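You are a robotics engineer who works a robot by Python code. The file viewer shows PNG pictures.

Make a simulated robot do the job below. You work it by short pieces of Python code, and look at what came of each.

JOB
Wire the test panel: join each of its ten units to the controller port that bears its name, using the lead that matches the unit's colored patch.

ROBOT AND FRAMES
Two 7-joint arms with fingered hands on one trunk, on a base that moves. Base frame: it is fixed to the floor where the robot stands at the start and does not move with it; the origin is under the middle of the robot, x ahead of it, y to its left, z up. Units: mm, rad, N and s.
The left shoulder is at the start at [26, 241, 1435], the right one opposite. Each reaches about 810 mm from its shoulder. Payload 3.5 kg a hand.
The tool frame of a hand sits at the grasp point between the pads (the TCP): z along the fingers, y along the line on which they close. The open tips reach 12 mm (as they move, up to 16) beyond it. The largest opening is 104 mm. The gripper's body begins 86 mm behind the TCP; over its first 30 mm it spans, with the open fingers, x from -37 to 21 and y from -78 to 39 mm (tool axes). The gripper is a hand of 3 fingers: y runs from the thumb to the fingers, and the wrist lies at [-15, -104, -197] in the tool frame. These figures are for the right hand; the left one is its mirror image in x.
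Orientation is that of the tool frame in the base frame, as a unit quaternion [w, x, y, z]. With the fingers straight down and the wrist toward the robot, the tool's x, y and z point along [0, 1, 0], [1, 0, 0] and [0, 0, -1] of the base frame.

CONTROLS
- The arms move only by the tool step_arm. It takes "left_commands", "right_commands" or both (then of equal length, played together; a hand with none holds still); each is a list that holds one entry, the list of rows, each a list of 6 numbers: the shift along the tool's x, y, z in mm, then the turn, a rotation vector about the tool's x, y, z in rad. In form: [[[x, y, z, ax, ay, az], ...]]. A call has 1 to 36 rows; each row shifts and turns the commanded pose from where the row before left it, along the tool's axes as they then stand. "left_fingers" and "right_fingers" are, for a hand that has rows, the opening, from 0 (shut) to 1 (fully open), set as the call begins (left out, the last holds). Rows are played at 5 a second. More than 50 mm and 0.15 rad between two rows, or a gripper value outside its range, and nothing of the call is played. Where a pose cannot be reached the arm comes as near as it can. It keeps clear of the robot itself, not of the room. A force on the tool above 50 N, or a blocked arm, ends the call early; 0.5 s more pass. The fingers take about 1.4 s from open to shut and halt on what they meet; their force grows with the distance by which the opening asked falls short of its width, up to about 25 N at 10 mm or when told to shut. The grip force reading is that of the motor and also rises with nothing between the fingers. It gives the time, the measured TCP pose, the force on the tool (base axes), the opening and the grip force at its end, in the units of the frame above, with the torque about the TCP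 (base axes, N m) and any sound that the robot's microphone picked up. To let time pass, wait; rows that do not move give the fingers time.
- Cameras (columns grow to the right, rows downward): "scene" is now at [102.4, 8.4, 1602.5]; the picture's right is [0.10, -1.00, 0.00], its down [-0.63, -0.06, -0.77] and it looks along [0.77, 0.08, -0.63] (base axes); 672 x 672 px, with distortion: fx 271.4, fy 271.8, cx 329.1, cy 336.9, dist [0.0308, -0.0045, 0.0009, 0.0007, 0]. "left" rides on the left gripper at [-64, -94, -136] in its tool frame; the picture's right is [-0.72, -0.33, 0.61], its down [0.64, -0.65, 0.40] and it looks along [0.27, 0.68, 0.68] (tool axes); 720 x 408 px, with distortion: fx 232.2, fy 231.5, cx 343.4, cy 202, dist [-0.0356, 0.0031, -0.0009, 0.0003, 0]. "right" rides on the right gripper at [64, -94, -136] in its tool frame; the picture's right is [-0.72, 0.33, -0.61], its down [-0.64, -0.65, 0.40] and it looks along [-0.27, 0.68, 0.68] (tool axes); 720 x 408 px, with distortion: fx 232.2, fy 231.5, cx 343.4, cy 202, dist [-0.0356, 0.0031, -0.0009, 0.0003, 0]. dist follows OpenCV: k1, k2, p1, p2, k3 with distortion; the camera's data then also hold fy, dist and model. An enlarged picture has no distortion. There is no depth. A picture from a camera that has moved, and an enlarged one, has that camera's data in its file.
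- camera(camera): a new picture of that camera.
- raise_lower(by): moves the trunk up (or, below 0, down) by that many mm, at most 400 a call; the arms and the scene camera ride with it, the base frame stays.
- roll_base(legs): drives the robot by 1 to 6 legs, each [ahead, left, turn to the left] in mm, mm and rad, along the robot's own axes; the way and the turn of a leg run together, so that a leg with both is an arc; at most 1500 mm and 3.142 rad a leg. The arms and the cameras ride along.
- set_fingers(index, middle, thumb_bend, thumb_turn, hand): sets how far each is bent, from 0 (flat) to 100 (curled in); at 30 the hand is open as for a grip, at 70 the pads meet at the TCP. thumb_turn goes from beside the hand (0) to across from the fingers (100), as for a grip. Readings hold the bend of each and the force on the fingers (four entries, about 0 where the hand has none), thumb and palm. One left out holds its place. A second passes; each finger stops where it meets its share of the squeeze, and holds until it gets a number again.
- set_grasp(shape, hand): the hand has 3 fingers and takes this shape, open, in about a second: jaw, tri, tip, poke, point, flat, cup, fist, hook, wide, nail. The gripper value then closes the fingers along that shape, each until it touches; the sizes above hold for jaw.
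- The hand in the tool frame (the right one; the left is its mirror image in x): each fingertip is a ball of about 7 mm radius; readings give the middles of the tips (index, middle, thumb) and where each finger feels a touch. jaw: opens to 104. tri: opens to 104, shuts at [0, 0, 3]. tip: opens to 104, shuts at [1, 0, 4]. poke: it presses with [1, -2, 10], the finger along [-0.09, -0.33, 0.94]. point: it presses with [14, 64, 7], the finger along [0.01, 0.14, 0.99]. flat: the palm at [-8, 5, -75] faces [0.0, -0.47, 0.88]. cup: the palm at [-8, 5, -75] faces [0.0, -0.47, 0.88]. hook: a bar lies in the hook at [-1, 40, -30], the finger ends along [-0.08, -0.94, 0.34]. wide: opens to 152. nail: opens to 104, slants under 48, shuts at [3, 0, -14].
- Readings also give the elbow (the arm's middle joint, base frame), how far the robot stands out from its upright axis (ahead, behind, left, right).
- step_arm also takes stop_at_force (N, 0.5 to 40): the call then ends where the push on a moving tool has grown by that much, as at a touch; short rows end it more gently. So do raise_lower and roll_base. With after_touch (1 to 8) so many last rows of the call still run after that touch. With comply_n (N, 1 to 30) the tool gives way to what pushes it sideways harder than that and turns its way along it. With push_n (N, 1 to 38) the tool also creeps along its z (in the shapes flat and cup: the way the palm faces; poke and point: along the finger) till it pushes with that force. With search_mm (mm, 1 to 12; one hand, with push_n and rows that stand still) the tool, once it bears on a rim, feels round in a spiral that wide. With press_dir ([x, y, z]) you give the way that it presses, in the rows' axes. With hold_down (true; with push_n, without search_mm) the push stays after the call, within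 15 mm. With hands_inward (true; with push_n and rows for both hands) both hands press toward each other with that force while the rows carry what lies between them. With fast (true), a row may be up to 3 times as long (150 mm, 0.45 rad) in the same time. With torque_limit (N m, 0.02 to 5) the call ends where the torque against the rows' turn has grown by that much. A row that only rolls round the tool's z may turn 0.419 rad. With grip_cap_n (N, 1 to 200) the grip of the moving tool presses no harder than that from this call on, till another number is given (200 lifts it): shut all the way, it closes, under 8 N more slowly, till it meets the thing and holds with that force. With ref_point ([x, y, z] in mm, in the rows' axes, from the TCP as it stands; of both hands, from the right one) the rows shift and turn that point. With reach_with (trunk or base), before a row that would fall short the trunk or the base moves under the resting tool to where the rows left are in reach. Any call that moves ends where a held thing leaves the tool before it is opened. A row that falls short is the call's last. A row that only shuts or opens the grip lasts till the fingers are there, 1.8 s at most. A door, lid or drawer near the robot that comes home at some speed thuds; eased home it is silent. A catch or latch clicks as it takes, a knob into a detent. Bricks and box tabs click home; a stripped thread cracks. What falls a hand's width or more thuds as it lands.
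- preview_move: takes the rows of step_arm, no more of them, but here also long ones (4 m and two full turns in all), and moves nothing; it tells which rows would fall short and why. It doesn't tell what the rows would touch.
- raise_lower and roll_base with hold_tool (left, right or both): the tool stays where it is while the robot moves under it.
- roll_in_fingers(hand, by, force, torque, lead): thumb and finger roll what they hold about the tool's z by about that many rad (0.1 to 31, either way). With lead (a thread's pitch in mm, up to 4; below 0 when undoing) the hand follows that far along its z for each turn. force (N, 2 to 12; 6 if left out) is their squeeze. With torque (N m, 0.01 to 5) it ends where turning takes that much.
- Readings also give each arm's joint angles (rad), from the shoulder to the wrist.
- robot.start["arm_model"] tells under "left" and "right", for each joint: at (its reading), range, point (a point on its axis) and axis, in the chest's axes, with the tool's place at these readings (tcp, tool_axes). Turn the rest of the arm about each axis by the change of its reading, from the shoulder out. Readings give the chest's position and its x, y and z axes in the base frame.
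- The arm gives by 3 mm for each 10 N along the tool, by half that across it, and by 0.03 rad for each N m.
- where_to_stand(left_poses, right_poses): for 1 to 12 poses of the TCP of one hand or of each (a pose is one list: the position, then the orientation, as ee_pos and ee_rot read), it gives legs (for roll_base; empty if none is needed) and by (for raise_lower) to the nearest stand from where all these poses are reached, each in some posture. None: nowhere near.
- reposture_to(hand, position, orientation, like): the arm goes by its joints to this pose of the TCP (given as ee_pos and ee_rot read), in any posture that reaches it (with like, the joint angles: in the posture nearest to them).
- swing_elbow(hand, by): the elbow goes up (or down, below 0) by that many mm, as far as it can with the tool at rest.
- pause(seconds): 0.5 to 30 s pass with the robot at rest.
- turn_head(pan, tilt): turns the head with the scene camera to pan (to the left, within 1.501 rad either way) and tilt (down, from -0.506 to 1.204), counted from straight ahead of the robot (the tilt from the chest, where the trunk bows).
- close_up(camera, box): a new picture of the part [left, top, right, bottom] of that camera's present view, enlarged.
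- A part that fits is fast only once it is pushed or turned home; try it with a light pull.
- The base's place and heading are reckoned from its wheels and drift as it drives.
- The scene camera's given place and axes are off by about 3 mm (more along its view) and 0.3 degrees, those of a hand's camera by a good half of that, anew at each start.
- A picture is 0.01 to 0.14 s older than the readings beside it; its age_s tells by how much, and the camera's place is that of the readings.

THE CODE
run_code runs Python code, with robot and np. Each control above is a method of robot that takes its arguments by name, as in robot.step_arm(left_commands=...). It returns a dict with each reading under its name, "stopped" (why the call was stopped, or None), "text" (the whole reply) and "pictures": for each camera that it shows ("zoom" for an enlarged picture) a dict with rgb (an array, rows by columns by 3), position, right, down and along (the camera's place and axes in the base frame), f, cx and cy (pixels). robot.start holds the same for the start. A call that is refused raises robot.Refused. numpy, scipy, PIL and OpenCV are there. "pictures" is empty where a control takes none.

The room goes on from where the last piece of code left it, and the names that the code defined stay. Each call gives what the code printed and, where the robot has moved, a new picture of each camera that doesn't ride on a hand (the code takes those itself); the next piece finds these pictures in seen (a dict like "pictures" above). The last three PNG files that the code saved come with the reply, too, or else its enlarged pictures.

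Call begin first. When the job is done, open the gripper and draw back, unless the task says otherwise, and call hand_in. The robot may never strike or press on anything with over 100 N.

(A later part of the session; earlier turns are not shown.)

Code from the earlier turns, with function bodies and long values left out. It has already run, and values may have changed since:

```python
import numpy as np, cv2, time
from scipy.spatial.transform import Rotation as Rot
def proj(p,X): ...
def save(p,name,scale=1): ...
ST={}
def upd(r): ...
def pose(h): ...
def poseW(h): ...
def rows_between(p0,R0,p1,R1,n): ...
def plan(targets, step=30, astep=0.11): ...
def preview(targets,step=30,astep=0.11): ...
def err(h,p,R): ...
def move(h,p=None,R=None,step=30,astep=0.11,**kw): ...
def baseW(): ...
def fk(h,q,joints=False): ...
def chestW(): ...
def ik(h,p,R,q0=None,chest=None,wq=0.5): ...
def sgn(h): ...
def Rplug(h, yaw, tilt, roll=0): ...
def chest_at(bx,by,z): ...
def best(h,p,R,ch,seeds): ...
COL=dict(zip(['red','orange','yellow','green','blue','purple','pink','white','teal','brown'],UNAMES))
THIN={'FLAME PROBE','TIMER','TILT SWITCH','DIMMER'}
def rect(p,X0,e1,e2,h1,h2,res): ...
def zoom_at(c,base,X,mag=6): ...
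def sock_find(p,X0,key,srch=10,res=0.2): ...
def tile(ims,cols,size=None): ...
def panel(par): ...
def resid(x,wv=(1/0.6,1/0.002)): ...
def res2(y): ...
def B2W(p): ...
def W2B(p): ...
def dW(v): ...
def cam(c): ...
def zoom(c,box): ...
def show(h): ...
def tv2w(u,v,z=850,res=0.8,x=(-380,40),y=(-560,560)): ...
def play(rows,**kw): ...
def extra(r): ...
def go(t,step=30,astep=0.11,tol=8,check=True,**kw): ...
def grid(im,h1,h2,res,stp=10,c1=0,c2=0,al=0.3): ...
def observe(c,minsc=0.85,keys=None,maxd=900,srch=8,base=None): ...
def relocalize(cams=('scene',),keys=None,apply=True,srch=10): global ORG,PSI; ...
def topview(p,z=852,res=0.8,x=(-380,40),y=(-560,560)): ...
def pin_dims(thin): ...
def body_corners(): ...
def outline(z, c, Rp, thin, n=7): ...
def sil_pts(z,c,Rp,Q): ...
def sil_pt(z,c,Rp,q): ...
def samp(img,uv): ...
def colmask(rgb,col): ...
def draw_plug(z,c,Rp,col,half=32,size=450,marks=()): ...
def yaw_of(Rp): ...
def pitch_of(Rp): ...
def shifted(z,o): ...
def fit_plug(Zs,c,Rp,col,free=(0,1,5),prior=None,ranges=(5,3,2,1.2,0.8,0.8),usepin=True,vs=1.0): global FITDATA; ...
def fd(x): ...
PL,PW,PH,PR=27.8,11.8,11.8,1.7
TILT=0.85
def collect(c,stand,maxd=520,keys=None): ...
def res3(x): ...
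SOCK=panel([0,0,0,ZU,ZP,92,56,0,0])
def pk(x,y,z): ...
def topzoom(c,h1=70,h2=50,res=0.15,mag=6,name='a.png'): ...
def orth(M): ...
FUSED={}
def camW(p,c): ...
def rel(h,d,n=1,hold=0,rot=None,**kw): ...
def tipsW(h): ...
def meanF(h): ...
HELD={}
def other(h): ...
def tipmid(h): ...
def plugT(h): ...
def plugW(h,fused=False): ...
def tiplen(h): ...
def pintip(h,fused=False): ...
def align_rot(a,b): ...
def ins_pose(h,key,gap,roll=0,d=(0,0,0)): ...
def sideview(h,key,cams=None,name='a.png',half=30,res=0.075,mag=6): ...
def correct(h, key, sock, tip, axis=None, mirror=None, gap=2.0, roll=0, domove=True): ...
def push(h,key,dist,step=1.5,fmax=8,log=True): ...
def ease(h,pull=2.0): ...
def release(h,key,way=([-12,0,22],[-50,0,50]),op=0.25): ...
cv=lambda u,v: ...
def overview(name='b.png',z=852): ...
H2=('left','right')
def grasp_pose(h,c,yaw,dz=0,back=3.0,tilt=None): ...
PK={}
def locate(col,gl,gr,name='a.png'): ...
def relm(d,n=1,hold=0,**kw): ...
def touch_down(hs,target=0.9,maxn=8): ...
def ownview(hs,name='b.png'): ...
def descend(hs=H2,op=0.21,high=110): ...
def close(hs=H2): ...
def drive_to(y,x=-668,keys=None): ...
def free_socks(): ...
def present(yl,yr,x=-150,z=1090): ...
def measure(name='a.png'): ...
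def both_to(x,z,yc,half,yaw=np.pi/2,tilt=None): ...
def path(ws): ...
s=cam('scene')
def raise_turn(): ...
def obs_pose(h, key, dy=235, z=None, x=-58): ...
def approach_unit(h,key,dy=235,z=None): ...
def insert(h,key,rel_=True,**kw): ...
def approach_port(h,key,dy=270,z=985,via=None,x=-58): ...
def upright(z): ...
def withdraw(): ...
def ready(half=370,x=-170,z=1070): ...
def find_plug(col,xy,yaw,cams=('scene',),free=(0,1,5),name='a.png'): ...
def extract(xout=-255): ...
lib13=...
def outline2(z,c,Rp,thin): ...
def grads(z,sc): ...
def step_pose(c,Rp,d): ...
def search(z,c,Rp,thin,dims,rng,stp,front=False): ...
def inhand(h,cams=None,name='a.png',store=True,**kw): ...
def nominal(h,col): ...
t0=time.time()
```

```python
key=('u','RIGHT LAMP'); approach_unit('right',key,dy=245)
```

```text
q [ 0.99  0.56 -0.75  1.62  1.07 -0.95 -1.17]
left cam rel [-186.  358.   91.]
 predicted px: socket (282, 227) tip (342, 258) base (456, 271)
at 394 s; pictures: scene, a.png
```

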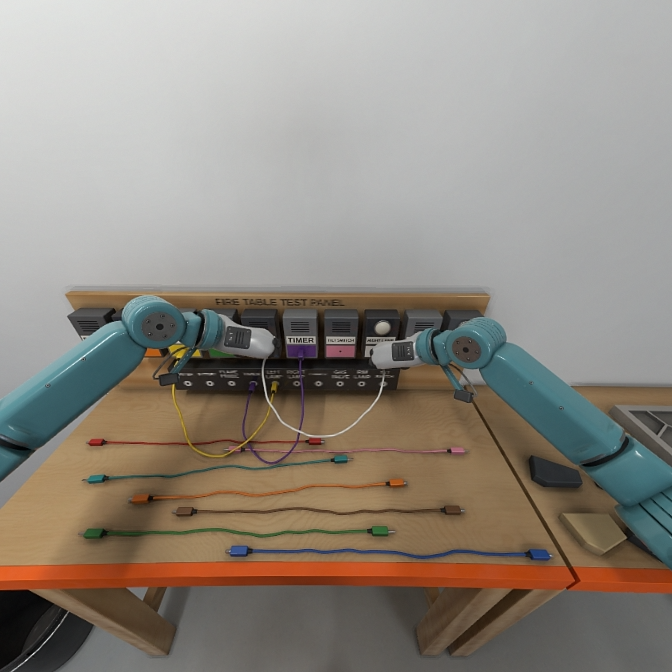

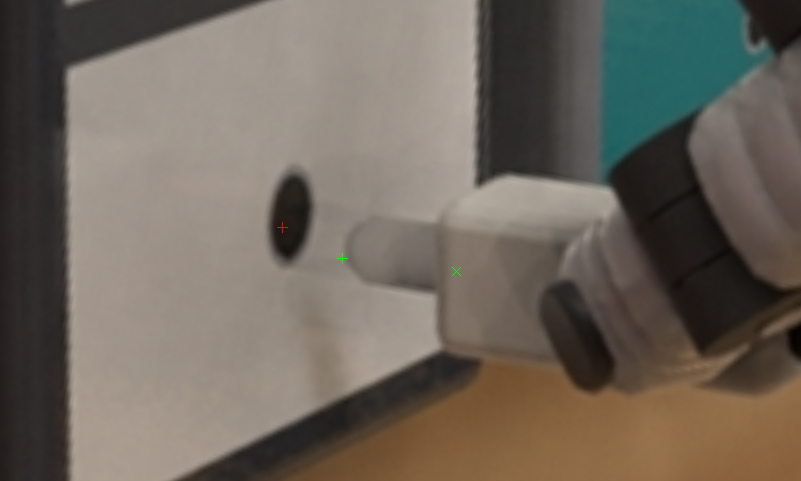

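```python
correct('right',key,(290,216),(345,247),(436,258))
ok=insert('right',key)
```

```text
tip rel socket [-4.31 -1.19 -2.22] model change [0.25 0.01 0.  ] pitch up 0.004 yaw -0.0
NOTE ['heard: snap']
-1.5:0 -2.1:1 0.4:1 0.7:2 1.2:3 2.6:3 3.5:5 4.0:6 4.5:8 5.2:10 5.7:11 7.0:13 7.7:15 9.1:12 9.9:13 11.2:17 last F [-17.1, -1.7, 1.6] snap True
eased: F [ 1.9  0.3 -0.3]
tip depth under pull [ 7.6  1.4 -0.8]
left cam rel [-186.  358.   90.]
 predicted px: socket (176, 142) tip (493, -252) base (573, -247)
right cam rel [-214.  -92.  101.]
 predicted px: socket (283, 119) tip (123, -194) base (76, -170)
at 423 s; pictures: scene, a.png
```

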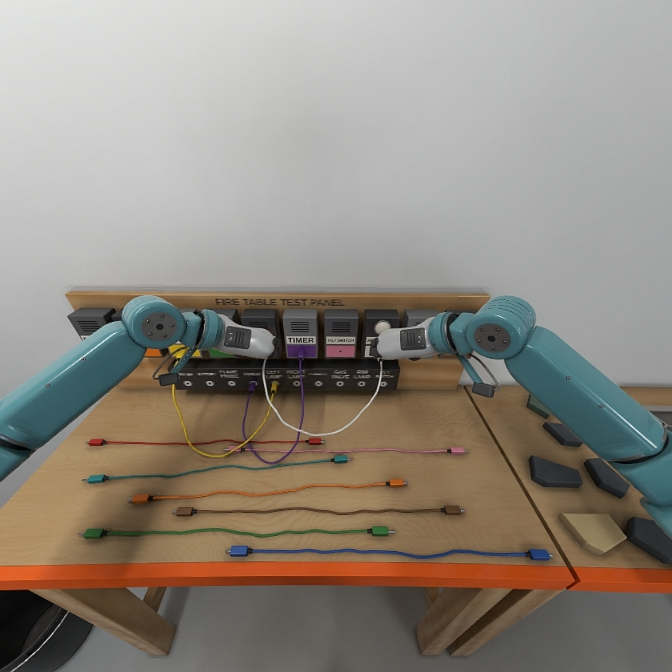

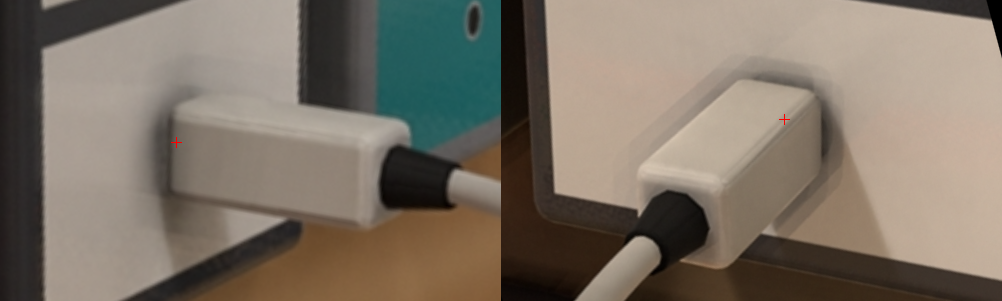

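```python
def approach_port(h,key,dy=270,z=985,side=0,x=-58,keep=False):
    o=other(h); po,Ro=obs_pose(o,key,dy,z,x); p0,R0=poseW(o)
    if not keep:
        go({o:[(np.r_[-115,p0[1],max(p0[2],1075)],R0),(np.r_[-115,po[1],max(p0[2],1075)],Ro)]},step=20,astep=0.09,stop_at_force=5)
        go({o:[(po+[-25,0,25],Ro),(po,Ro)]},step=10,stop_at_force=4)
    go({h:[ins_pose(h,key,110,d=(0,side,140))]},step=20,astep=0.09)
    go({h:[ins_pose(h,key,75,d=(0,side,70)),ins_pose(h,key,42,d=(0,side,27)),ins_pose(h,key,25,d=(0,0,8))]},step=8,stop_at_force=4)
    upd(robot.pause(seconds=0.5)); cam(h); p,R=FUSED[h]; p1,R1=ins_pose(h,key,6)
    play({h:rows_between(p,R,p1,R1,4)+[[0.]*6]*2},stop_at_force=4)
    print('q',np.round(ST[h+'_joint angles'],2)); sideview(h,key)
    b=cam(o); z_=zoom_at(o,b,SOCK[key]+[-70,0,30],2.5)
    if z_: save(upright(z_),'b.png')
key=('p','RIGHT LAMP'); approach_port('left',key,z=955,dy=280,side=20)
```

```text
q [ 0.95  0.45 -0.99  1.46  0.86 -0.69 -0.99]
right cam rel [-183. -390.   86.]
 predicted px: socket (521, 229) tip (463, 232) base (346, 243)
at 445 s; pictures: scene, a.png, b.png
```

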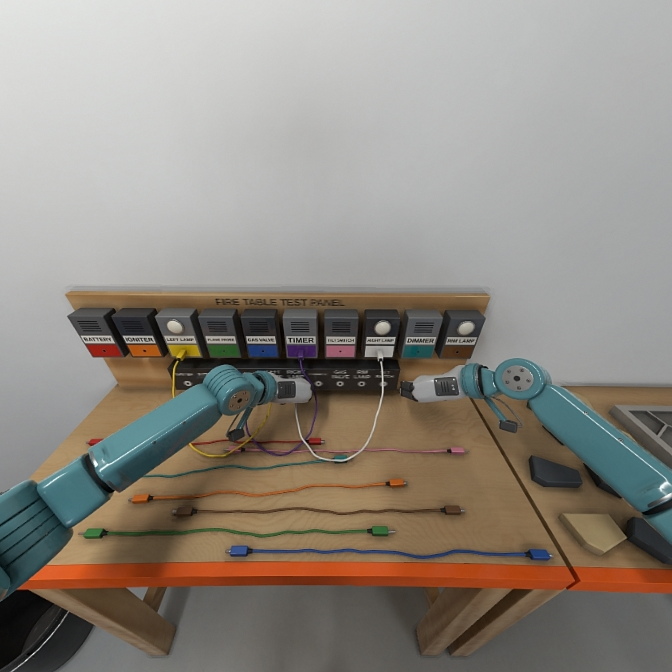

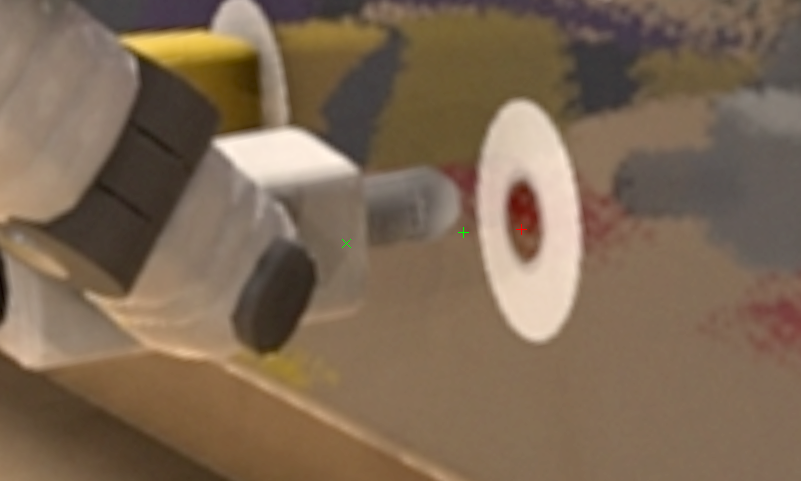

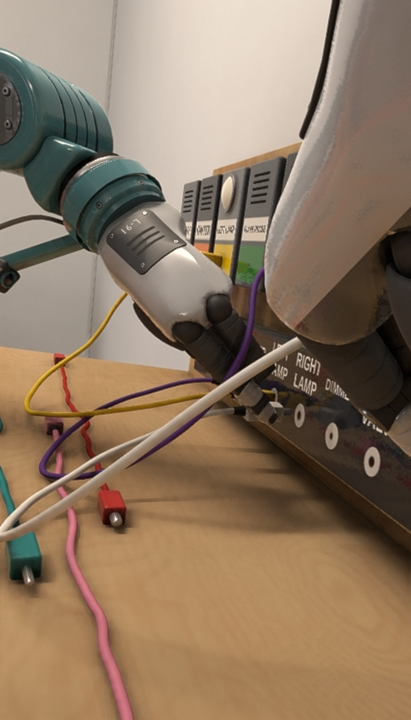

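```python
correct('left',key,(530,221),(461,201),(368,214.5),(613,185))
ok=insert('left',key)
```

```text
tip rel socket [-6.57 -1.45  2.37] model change [-0.88  0.45  1.78] pitch up 0.057 yaw -0.003
NOTE ['heard: snap']
-1.3:0 -1.0:0 -0.0:2 2.0:3 2.5:4 3.6:5 3.7:6 4.8:8 6.1:10 9.1:8 10.6:8 10.9:10 10.6:14 last F [-14.1, 2.0, 0.9] snap True
eased: F [ 1.9 -0.6 -0.3]
tip depth under pull [ 7.9  0.6 -0.1]
right cam rel [-184. -390.   85.]
 predicted px: socket (325, 143) tip (-3, -253) base (-82, -250)
left cam rel [-215.   80.  112.]
 predicted px: socket (221, 116) tip (373, -167) base (416, -137)
at 464 s; pictures: scene, a.png
```

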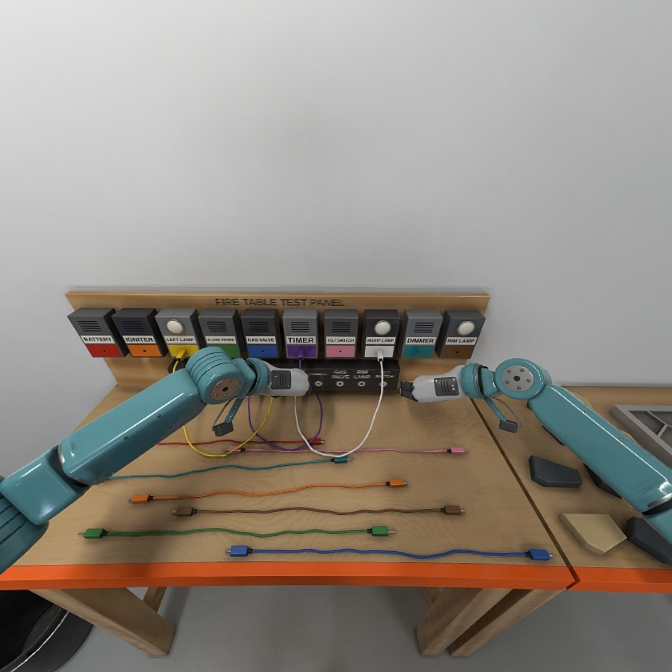

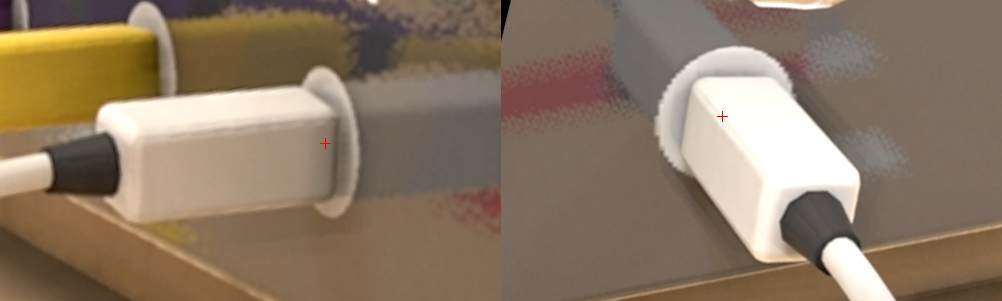

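```python
withdraw()
b=cam('right'); save(upright(zoom_at('right',b,[-130,-60,880],2.5)),'c.png',1.3)
ready(); drive_to(165); overview()
locate('red',(-128,417),(-132,-80))
```

```text
left elbow lowered 1079.5 [ 0.49  0.94  0.09  1.96  1.35 -1.42 -1.09]
right elbow lowered 1082.2 [ 0.45  0.95  0.13  1.95  1.37 -1.4  -1.1 ]
reloc n 8 shift [ 0.76 -1.66] turn -0.0009 rms 0.11
base [-671.928  163.852    0.009]
red c [-131.7  411.9  855.4] yaw 1.569 [(64, 86, [-0.0, -0.0])]
red c [-131.9  -79.8  855.4] yaw -1.569 [(56, 86, [0.0, -0.0])]
at 477 s; pictures: scene, c.png, b.png, a.png
```

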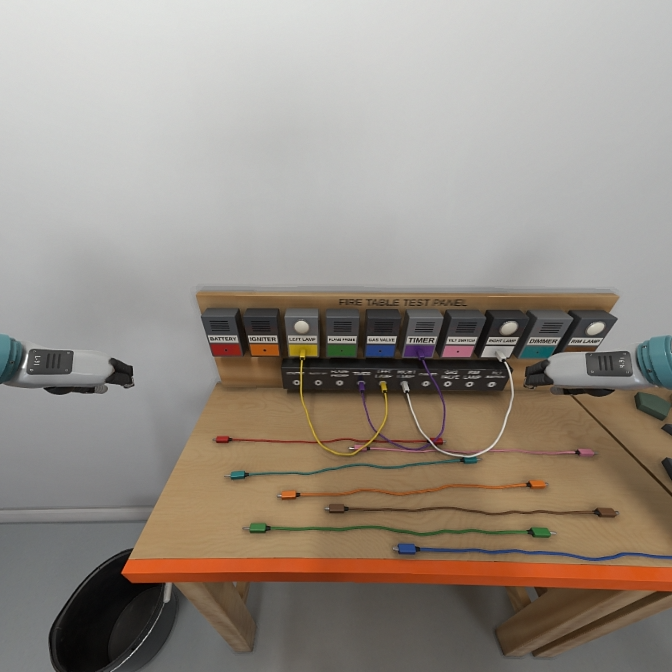

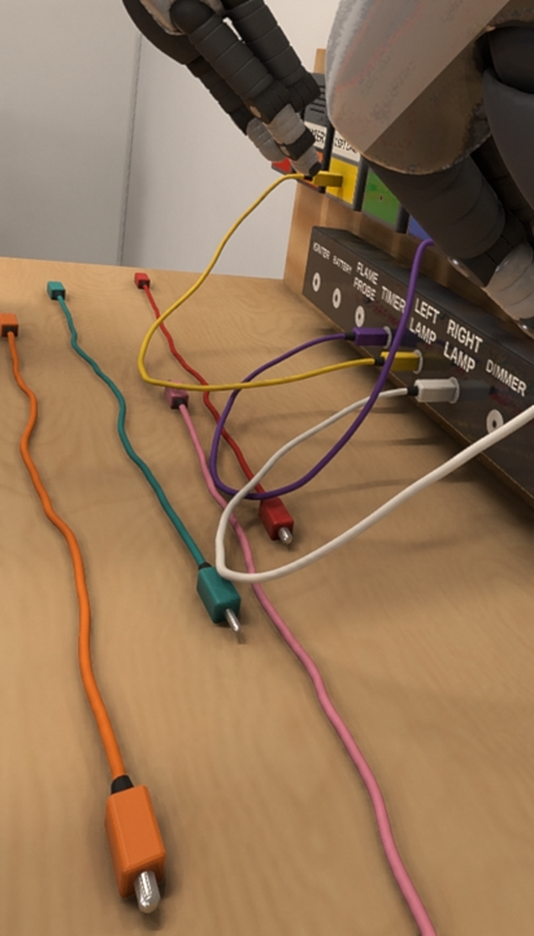

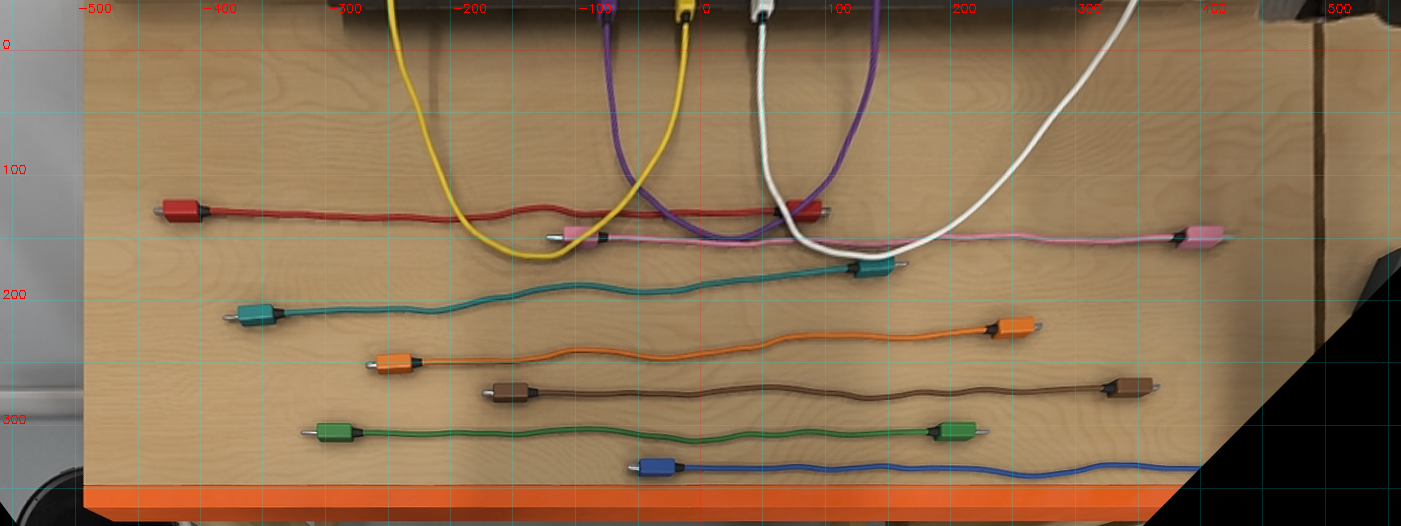

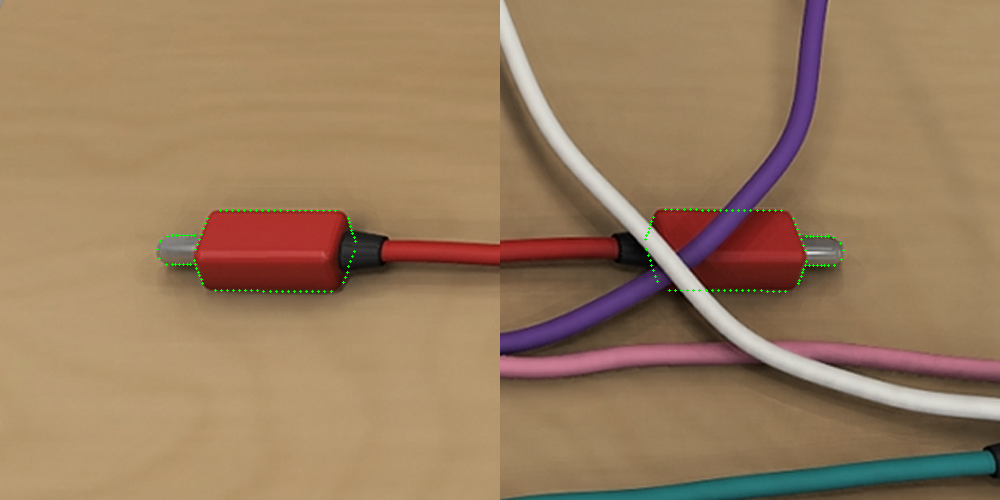

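```python
def descend(hs=H2,op=0.21,high=130,slide={},xoff={}):
    def gp(h,dz,s=True,dx=0):
        col,c,yaw=PK[h]; ax=np.array([np.cos(yaw),np.sin(yaw),0])
        return grasp_pose(h,c+(ax*slide.get(h,0)+[xoff.get(h,0),0,0] if s else 0)+[dx,0,0],yaw,dz)
    go({h:[gp(h,high,dx=min(0,-150-PK[h][1][0]))] for h in hs},**{h+'_fingers':(0.04 if h in slide else op) for h in hs})
    go({h:[gp(h,45),gp(h,20)] for h in hs},step=12,stop_at_force=4)
    go({h:[gp(h,3)] for h in hs},step=4,stop_at_force=4)
    touch_down(hs)
    sl=[h for h in hs if h in slide]
    if sl:
        relm({h:[-xoff.get(h,0),0,0.3] for h in sl},n=3,hold=4,**{h+'_fingers':op for h in sl})
        d={}
        for h in sl:
            cam(h); d[h]=gp(h,0,False)[0]-FUSED[h][0]; d[h][2]=0.2
        relm(d,n=14,hold=2,stop_at_force=5); touch_down(sl)
    ownview(hs)
    for h in hs: print(h,'q',np.round(ST[h+'_joint angles'],2),'elbow',B2W(ST[h+'_elbow']).round(0))
descend(slide={'right':40},xoff={'right':2})
```

```text
left touch [[-112.8, 408.0, 857.6], [-149.6, 407.2, 858.0]] [-0.5 -0.4  1.6]
right touch [[-120.8, -115.8, 858.7], [-140.1, -115.5, 859.8]] [ 0.4 -0.6  2.8]
right touch [[-114.4, -78.5, 857.5], [-150.8, -77.4, 858.7]] [-0.7 -0.1  3. ]
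left q [ 0.62  0.19 -0.79  1.49 -0.52 -1.62  0.33] elbow [-450.  446.  981.]
right q [ 0.6   0.22 -0.76  1.53 -0.52 -1.63  0.32] elbow [-450. -118.  981.]
at 501 s; pictures: scene, b.png
```

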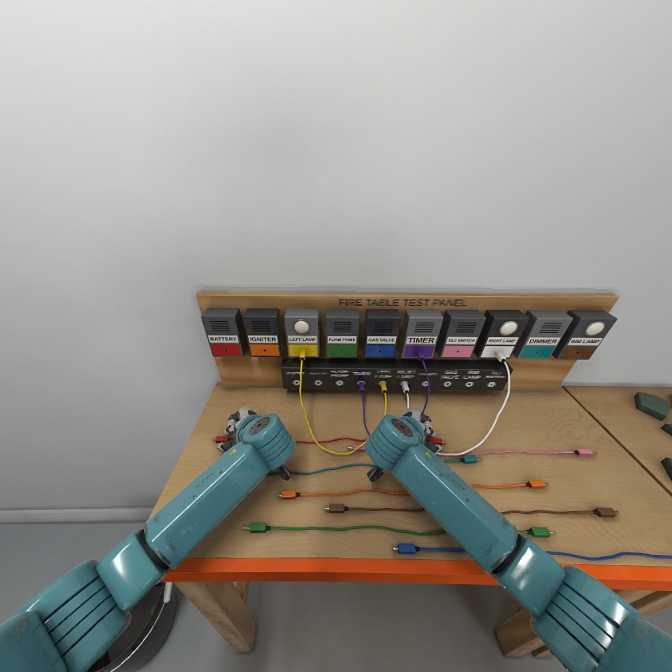

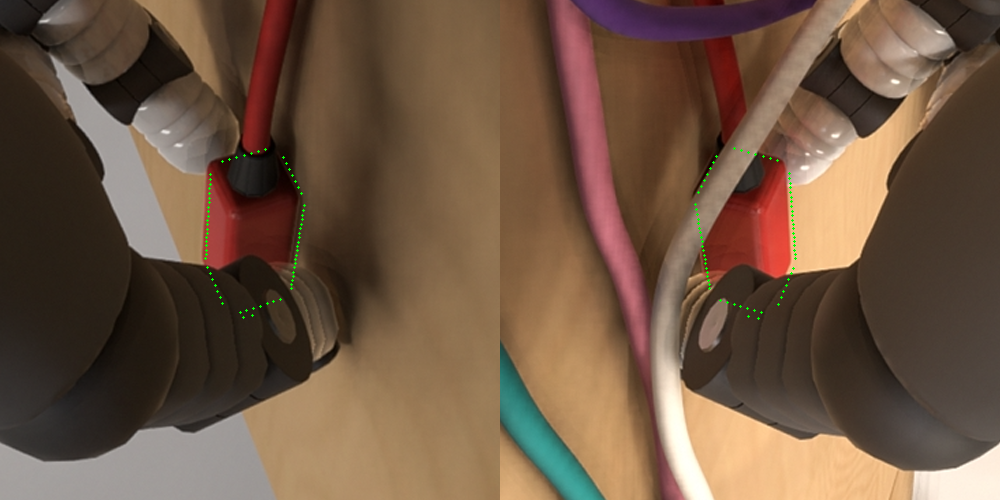

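```python
close()
r=relm({'left':[0,-1,15],'right':[0,1,15]},n=3,stop_at_force=4)
r=relm({'left':[0,-55,15],'right':[0,-25,75]},n=9,hold=2,stop_at_force=3)
for h in H2: show(h)
b=cam('right'); save(upright(b),'a.png',1.3)
a=cam('left'); z=zoom_at('left',a,poseW('right')[0],3)
if z: save(upright(z),'b.png',1.3)
```

```text
left open 3.3 grip 24.8 [-1.2, 11.0, 4.6] [-0.6, -9.2, 3.6] [ 0.5 -0.1  2.7]
right open 2.5 grip 25.4 [0.8, 10.1, 4.7] [-1.4, -10.0, 2.5] [ 0.7 -0.2  3. ]
left p [-132.2  350.7  890.5] x [-0.002  0.658  0.753] z [-0.     0.753 -0.658] F [-0.1  0.4  0.2] open 2.9 grip 10.8 q [ 0.69  0.07 -0.84  1.46 -0.56 -1.74  0.31]
right p [-132.9 -100.5  951.1] x [-0.     0.666 -0.746] z [ 0.006 -0.746 -0.666] F [ 0.   0.  -0.1] open 1.4 grip 11.2 q [ 0.68  0.3  -0.69  1.77 -0.43 -1.81  0.13]
at 509 s; pictures: scene, a.png
```

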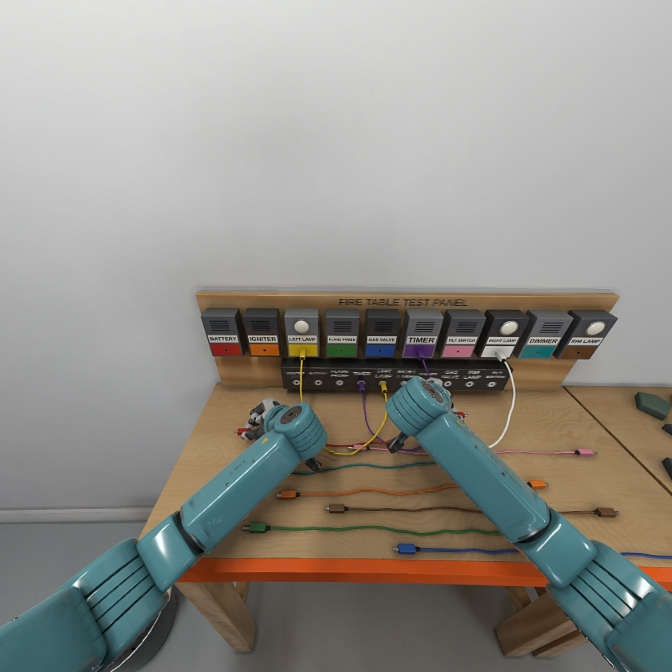

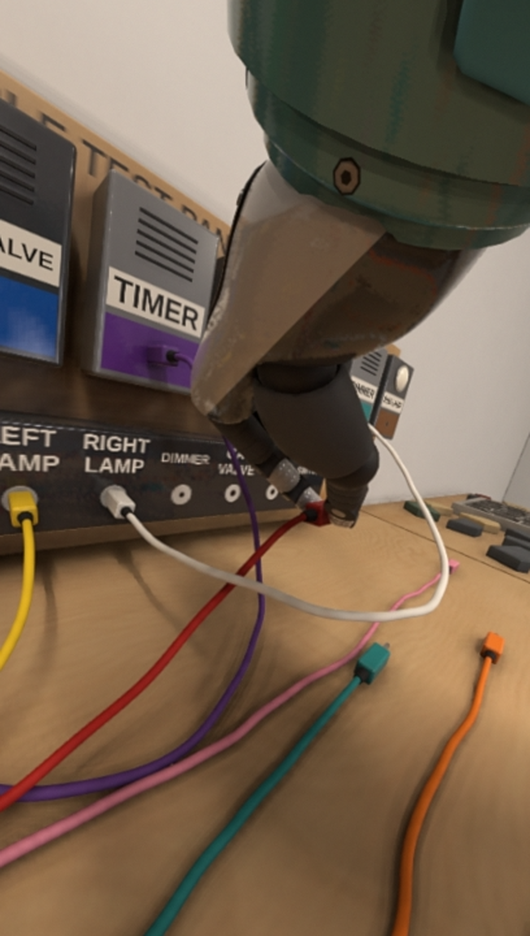

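```python
r=go({'left':[([-165,362,925],Rplug('left',1.5,TILT)),([-255,365,950],Rplug('left',1.42,TILT))],'right':[([-165,-100,965],Rplug('right',-1.5,TILT)),([-260,-100,965],Rplug('right',-1.42,TILT))]},step=10,stop_at_force=3)
for h in H2: show(h)
s=cam('scene'); save(zoom_at('scene',s,[-180,100,880],2.2),'a.png')
b=cam('right'); save(upright(b),'b.png',1.0)
```

```text
STOPPED stopped in row 10 (right hand): the force on the tool changed by as much as was asked; the commanded pose now lies on the row's line, as far along as the tool got
left p [-200.   361.4  933.8] x [0.067 0.657 0.751] z [ 0.076  0.747 -0.66 ] F [ 0.1 -1.1  0.3] open 2.9 grip 11.3 q [ 0.57  0.21 -0.87  1.93 -0.57 -1.92  0.15]
Traceback (most recent call last):
  File "code69", line 2, in <module>
    r=go({'left':[([-165,362,925],Rplug('left',1.5,TILT)),([-255,365,950],Rplug('left',1.42,TILT))],'right':[([-165,-100,965],Rplug('right',-1.5,TILT)),([-260,-100,965],Rplug('right',-1.42,TILT))]},step=10,stop_at_force=3)
RuntimeError: left hand short of [-255, 365, 950]
at 514 s; pictures: scene
```

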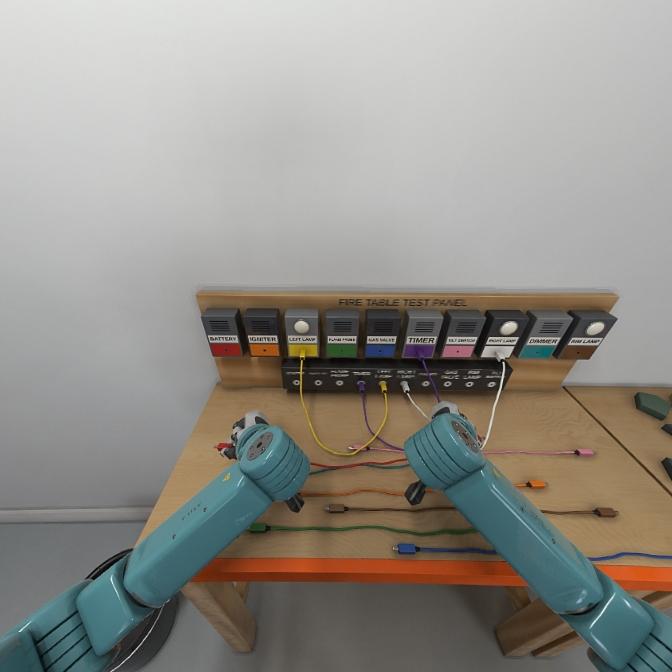

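```python
r=upd(robot.pause(seconds=1)); 
for h in H2: show(h); print(meanF(h))
b=cam('right'); save(upright(b),'b.png',1.3)
s=cam('scene'); save(zoom_at('scene',s,[-120,-60,930],4),'a.png')
```

```text
left p [-199.8  361.3  933.8] x [0.067 0.657 0.751] z [ 0.076  0.747 -0.66 ] F [-0.5  0.5  0.3] open 2.9 grip 11.1 q [ 0.57  0.21 -0.87  1.93 -0.57 -1.92  0.15]
[-0.024 -0.205 -0.09 ]
right p [-203.1  -98.5  964.6] x [-0.066  0.654 -0.753] z [ 0.072 -0.75  -0.658] F [ 1.  -0.8 -0.2] open 0.0 grip 11.6 q [ 0.51  0.37 -0.68  2.13 -0.48 -1.92  0.02]
[ 0.74  -0.249 -0.28 ]
at 516 s; pictures: scene, b.png, a.png
```

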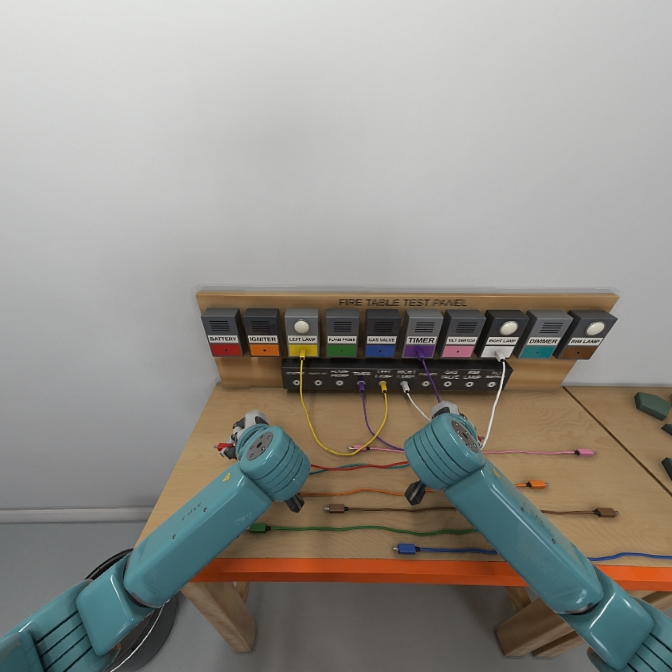

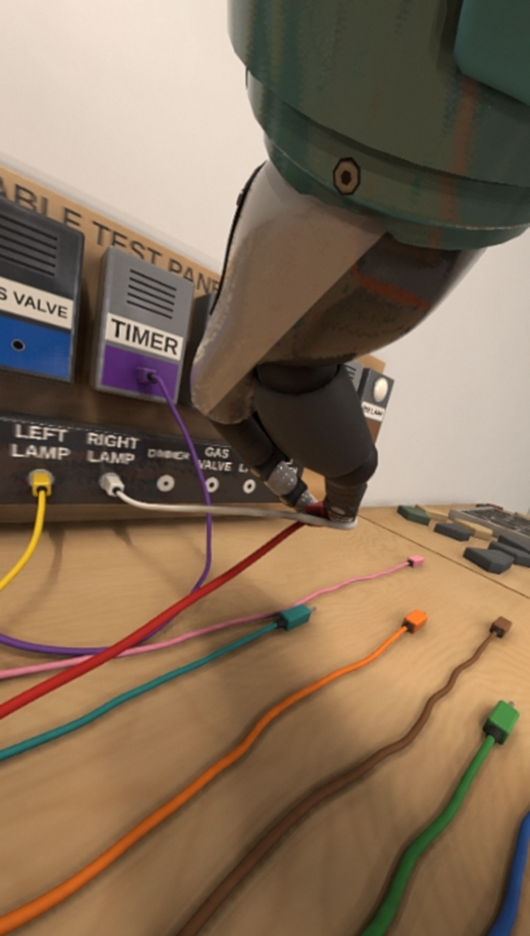

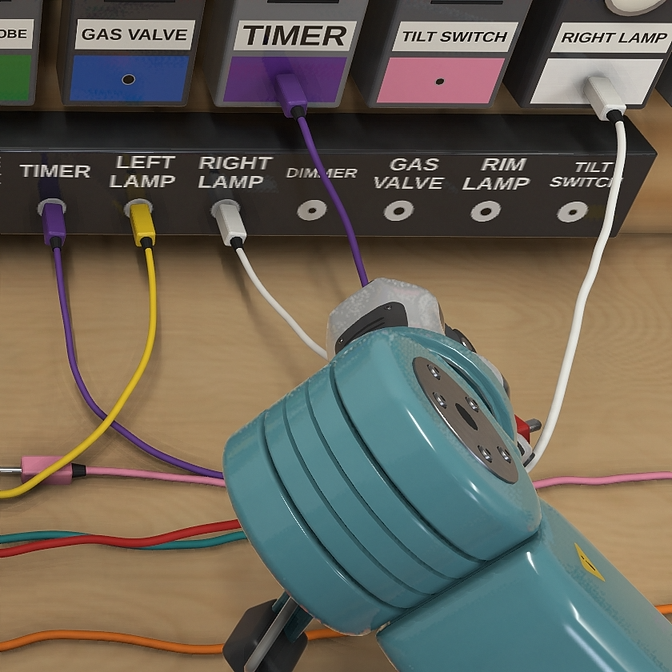

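```python
r=go({'right':[([-150,-100,955],Rplug('right',-1.55,TILT)),([-112,-102,888],Rplug('right',-1.57,TILT))],'left':[([-200,362,955],Rplug('left',1.45,TILT)),([-200,350,960],Rplug('left',1.45,TILT))]},step=10,stop_at_force=4)
r=upd(robot.roll_base(legs=[[0,-150,0]],stop_at_force=4)); print(r['stopped'],baseW())
r=upd(robot.pause(seconds=0.5))
for h in H2: show(h); print(meanF(h))
b=cam('right'); save(upright(b),'b.png',1.3)
s=cam('scene'); save(zoom_at('scene',s,[-120,-130,930],3),'a.png')
```

```text
None [-669.735   12.823    0.013]
left p [-197.2  196.9  960.1] x [0.08  0.657 0.749] z [ 0.089  0.744 -0.662] F [ 0.6 -0.1 -0.2] open 4.0 grip 11.2 q [ 0.61  0.18 -0.87  1.96 -0.57 -1.98  0.09]
[ 0.001 -0.139 -0.33 ]
right p [-112.1 -256.9  888.1] x [-0.002  0.661 -0.75 ] z [ 0.    -0.75  -0.661] F [-0.1  0.8  0. ] open 0.3 grip 10.6 q [ 0.61  0.22 -0.64  1.54 -0.52 -1.59  0.2 ]
[ 0.135  0.13  -0.45 ]
at 526 s; pictures: scene, b.png, a.png
```

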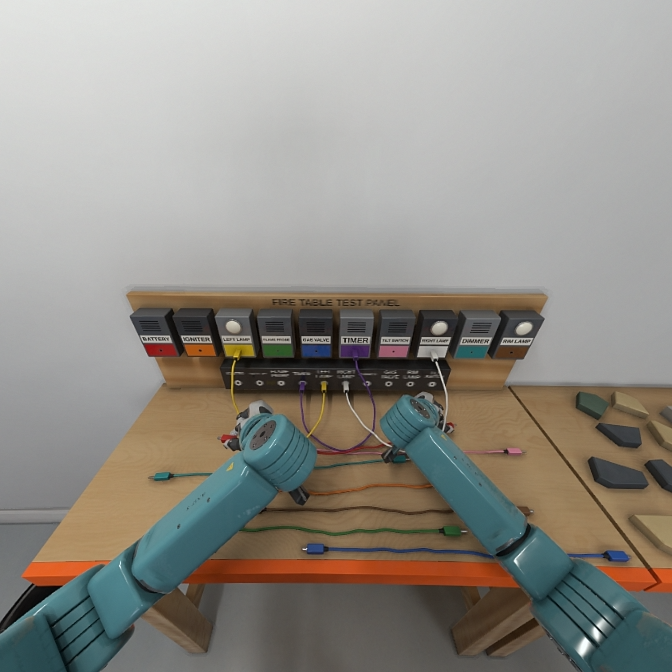

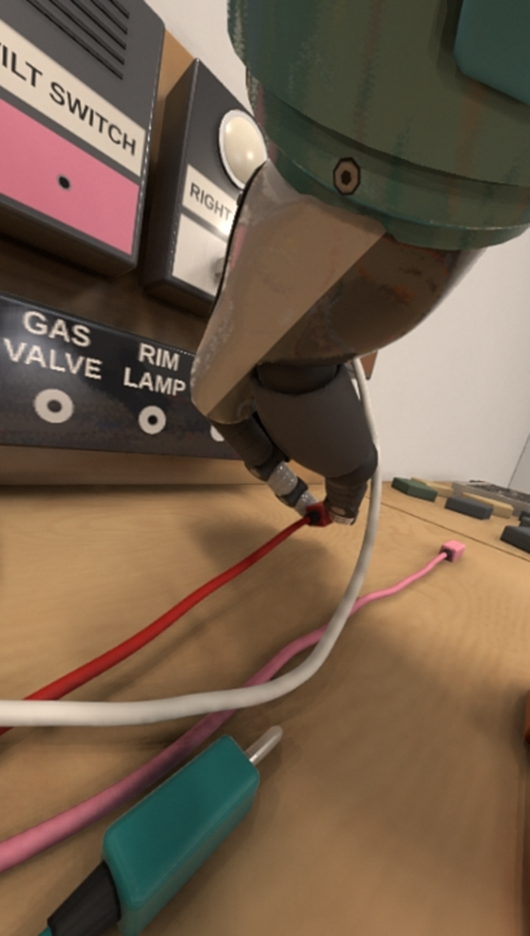

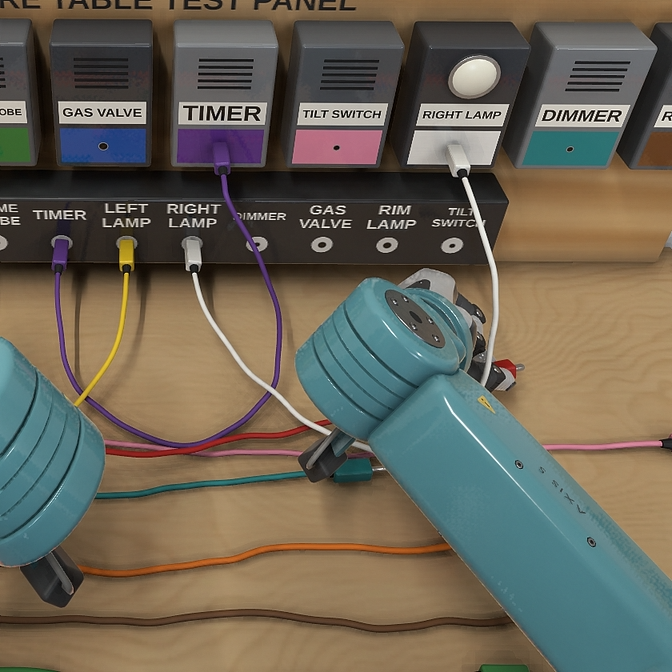

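```python
r=relm({'left':[0,-25,0],'right':[0,-22,-20]},n=5,stop_at_force=4)
r=relm({'right':[0,0,-4]},n=3,stop_at_force=3); touch_down(['right'])
r=relm({'right':[0,0,0.5]},hold=6,right_fingers=0.24)
p,R=poseW('right')
r=go({'right':[(p+[0,8,22],R),(p+[0,70,75],R),(p+[-10,110,140],R),(p+[-50,100,200],R)]},step=10,stop_at_force=4)
r=go({'right':[([-170,-400,1070],Rplug('right',-0.3,0.6))]})
relocalize(keys=free_socks())
overview(); locate('red',None,(-112,-283))
```

```text
right touch [[-101.9, -280.0, 857.4], [-123.9, -282.4, 860.9]] [ 0.7 -0.3  1.7]
reloc n 10 shift [-0.73 -1.54] turn 0.0002 rms 0.12
red c [-110.9 -278.6  855.4] yaw -1.415 [(70, 84, [0.0, -0.0])]
at 549 s; pictures: scene, b.png, a.png
```

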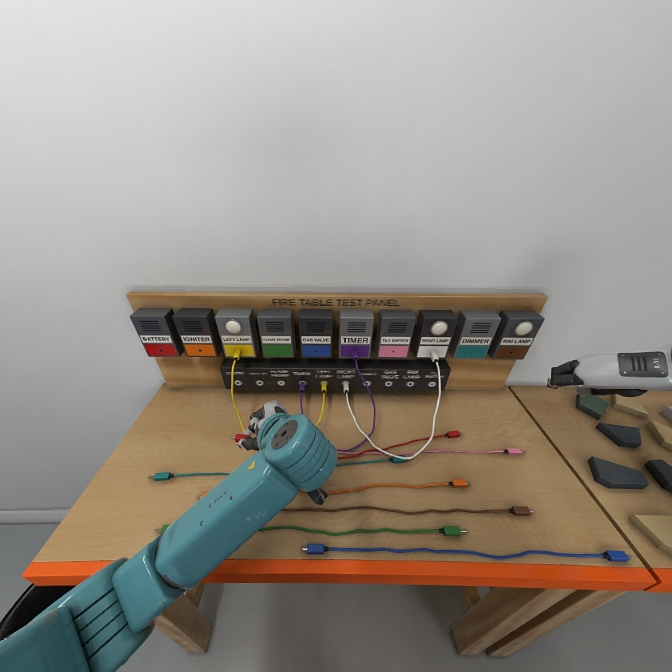

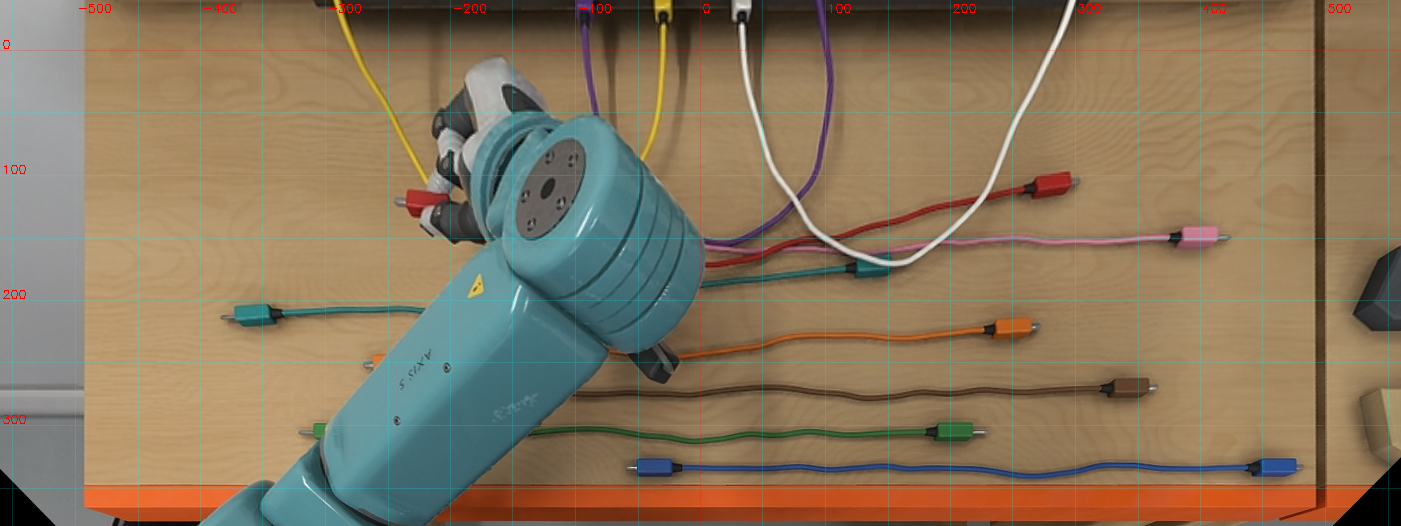

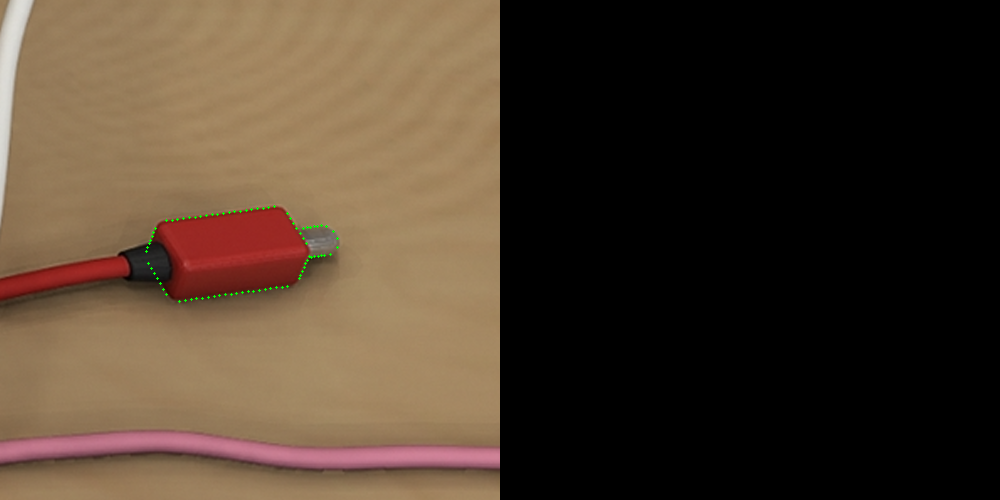

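```python
descend(['right'],high=170)
b=cam('right'); save(upright(b),'a.png',1.0)
```

```text
right touch [[-95.9, -273.2, 858.1], [-125.4, -277.6, 859.3]] [-0.1  0.4  3.9]
right q [ 0.47  0.24 -0.52  1.6  -0.54 -1.35  0.07] elbow [-479. -282.  966.]
at 567 s; pictures: scene, b.png, a.png
```

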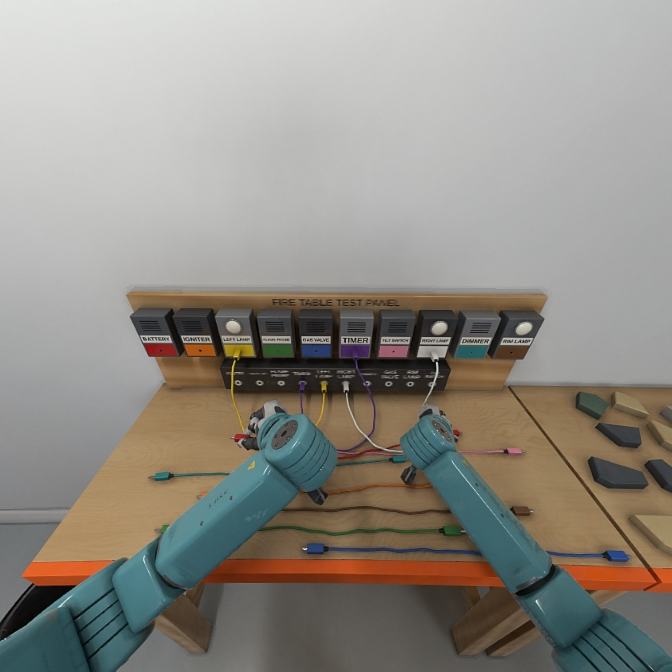

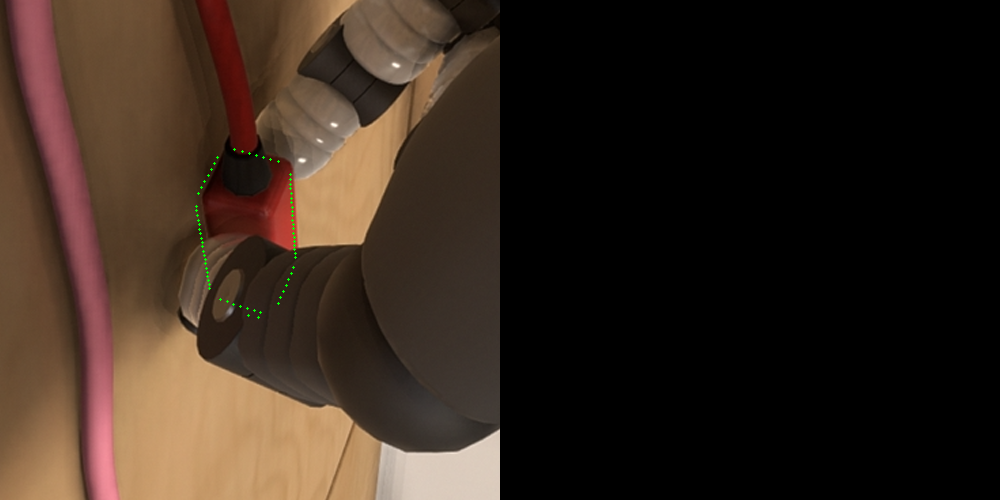

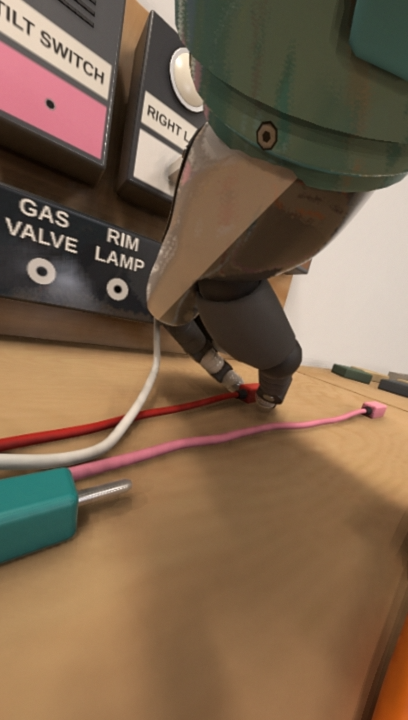

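```python
r=relm({'right':[0,0,0.6]},hold=2); close(['right'])
r=relm({'right':[0,2,20]},n=4,stop_at_force=4)
r=go({'left':[([-215,185,960],Rplug('left',1.42,TILT)),([-250,195,960],Rplug('left',1.42,TILT))],'right':[([-150,-268,925],Rplug('right',-1.42,TILT)),([-255,-268,950],Rplug('right',-1.42,TILT))]},step=10,stop_at_force=3)
s=cam('scene'); save(zoom_at('scene',s,[-180,-30,880],2.2),'a.png')
```

```text
right open 0.0 grip 25.0 [0.6, 11.7, 4.3] [-0.7, -9.2, 3.2] [0.8 0.4 4. ]
at 578 s; pictures: scene, a.png
```

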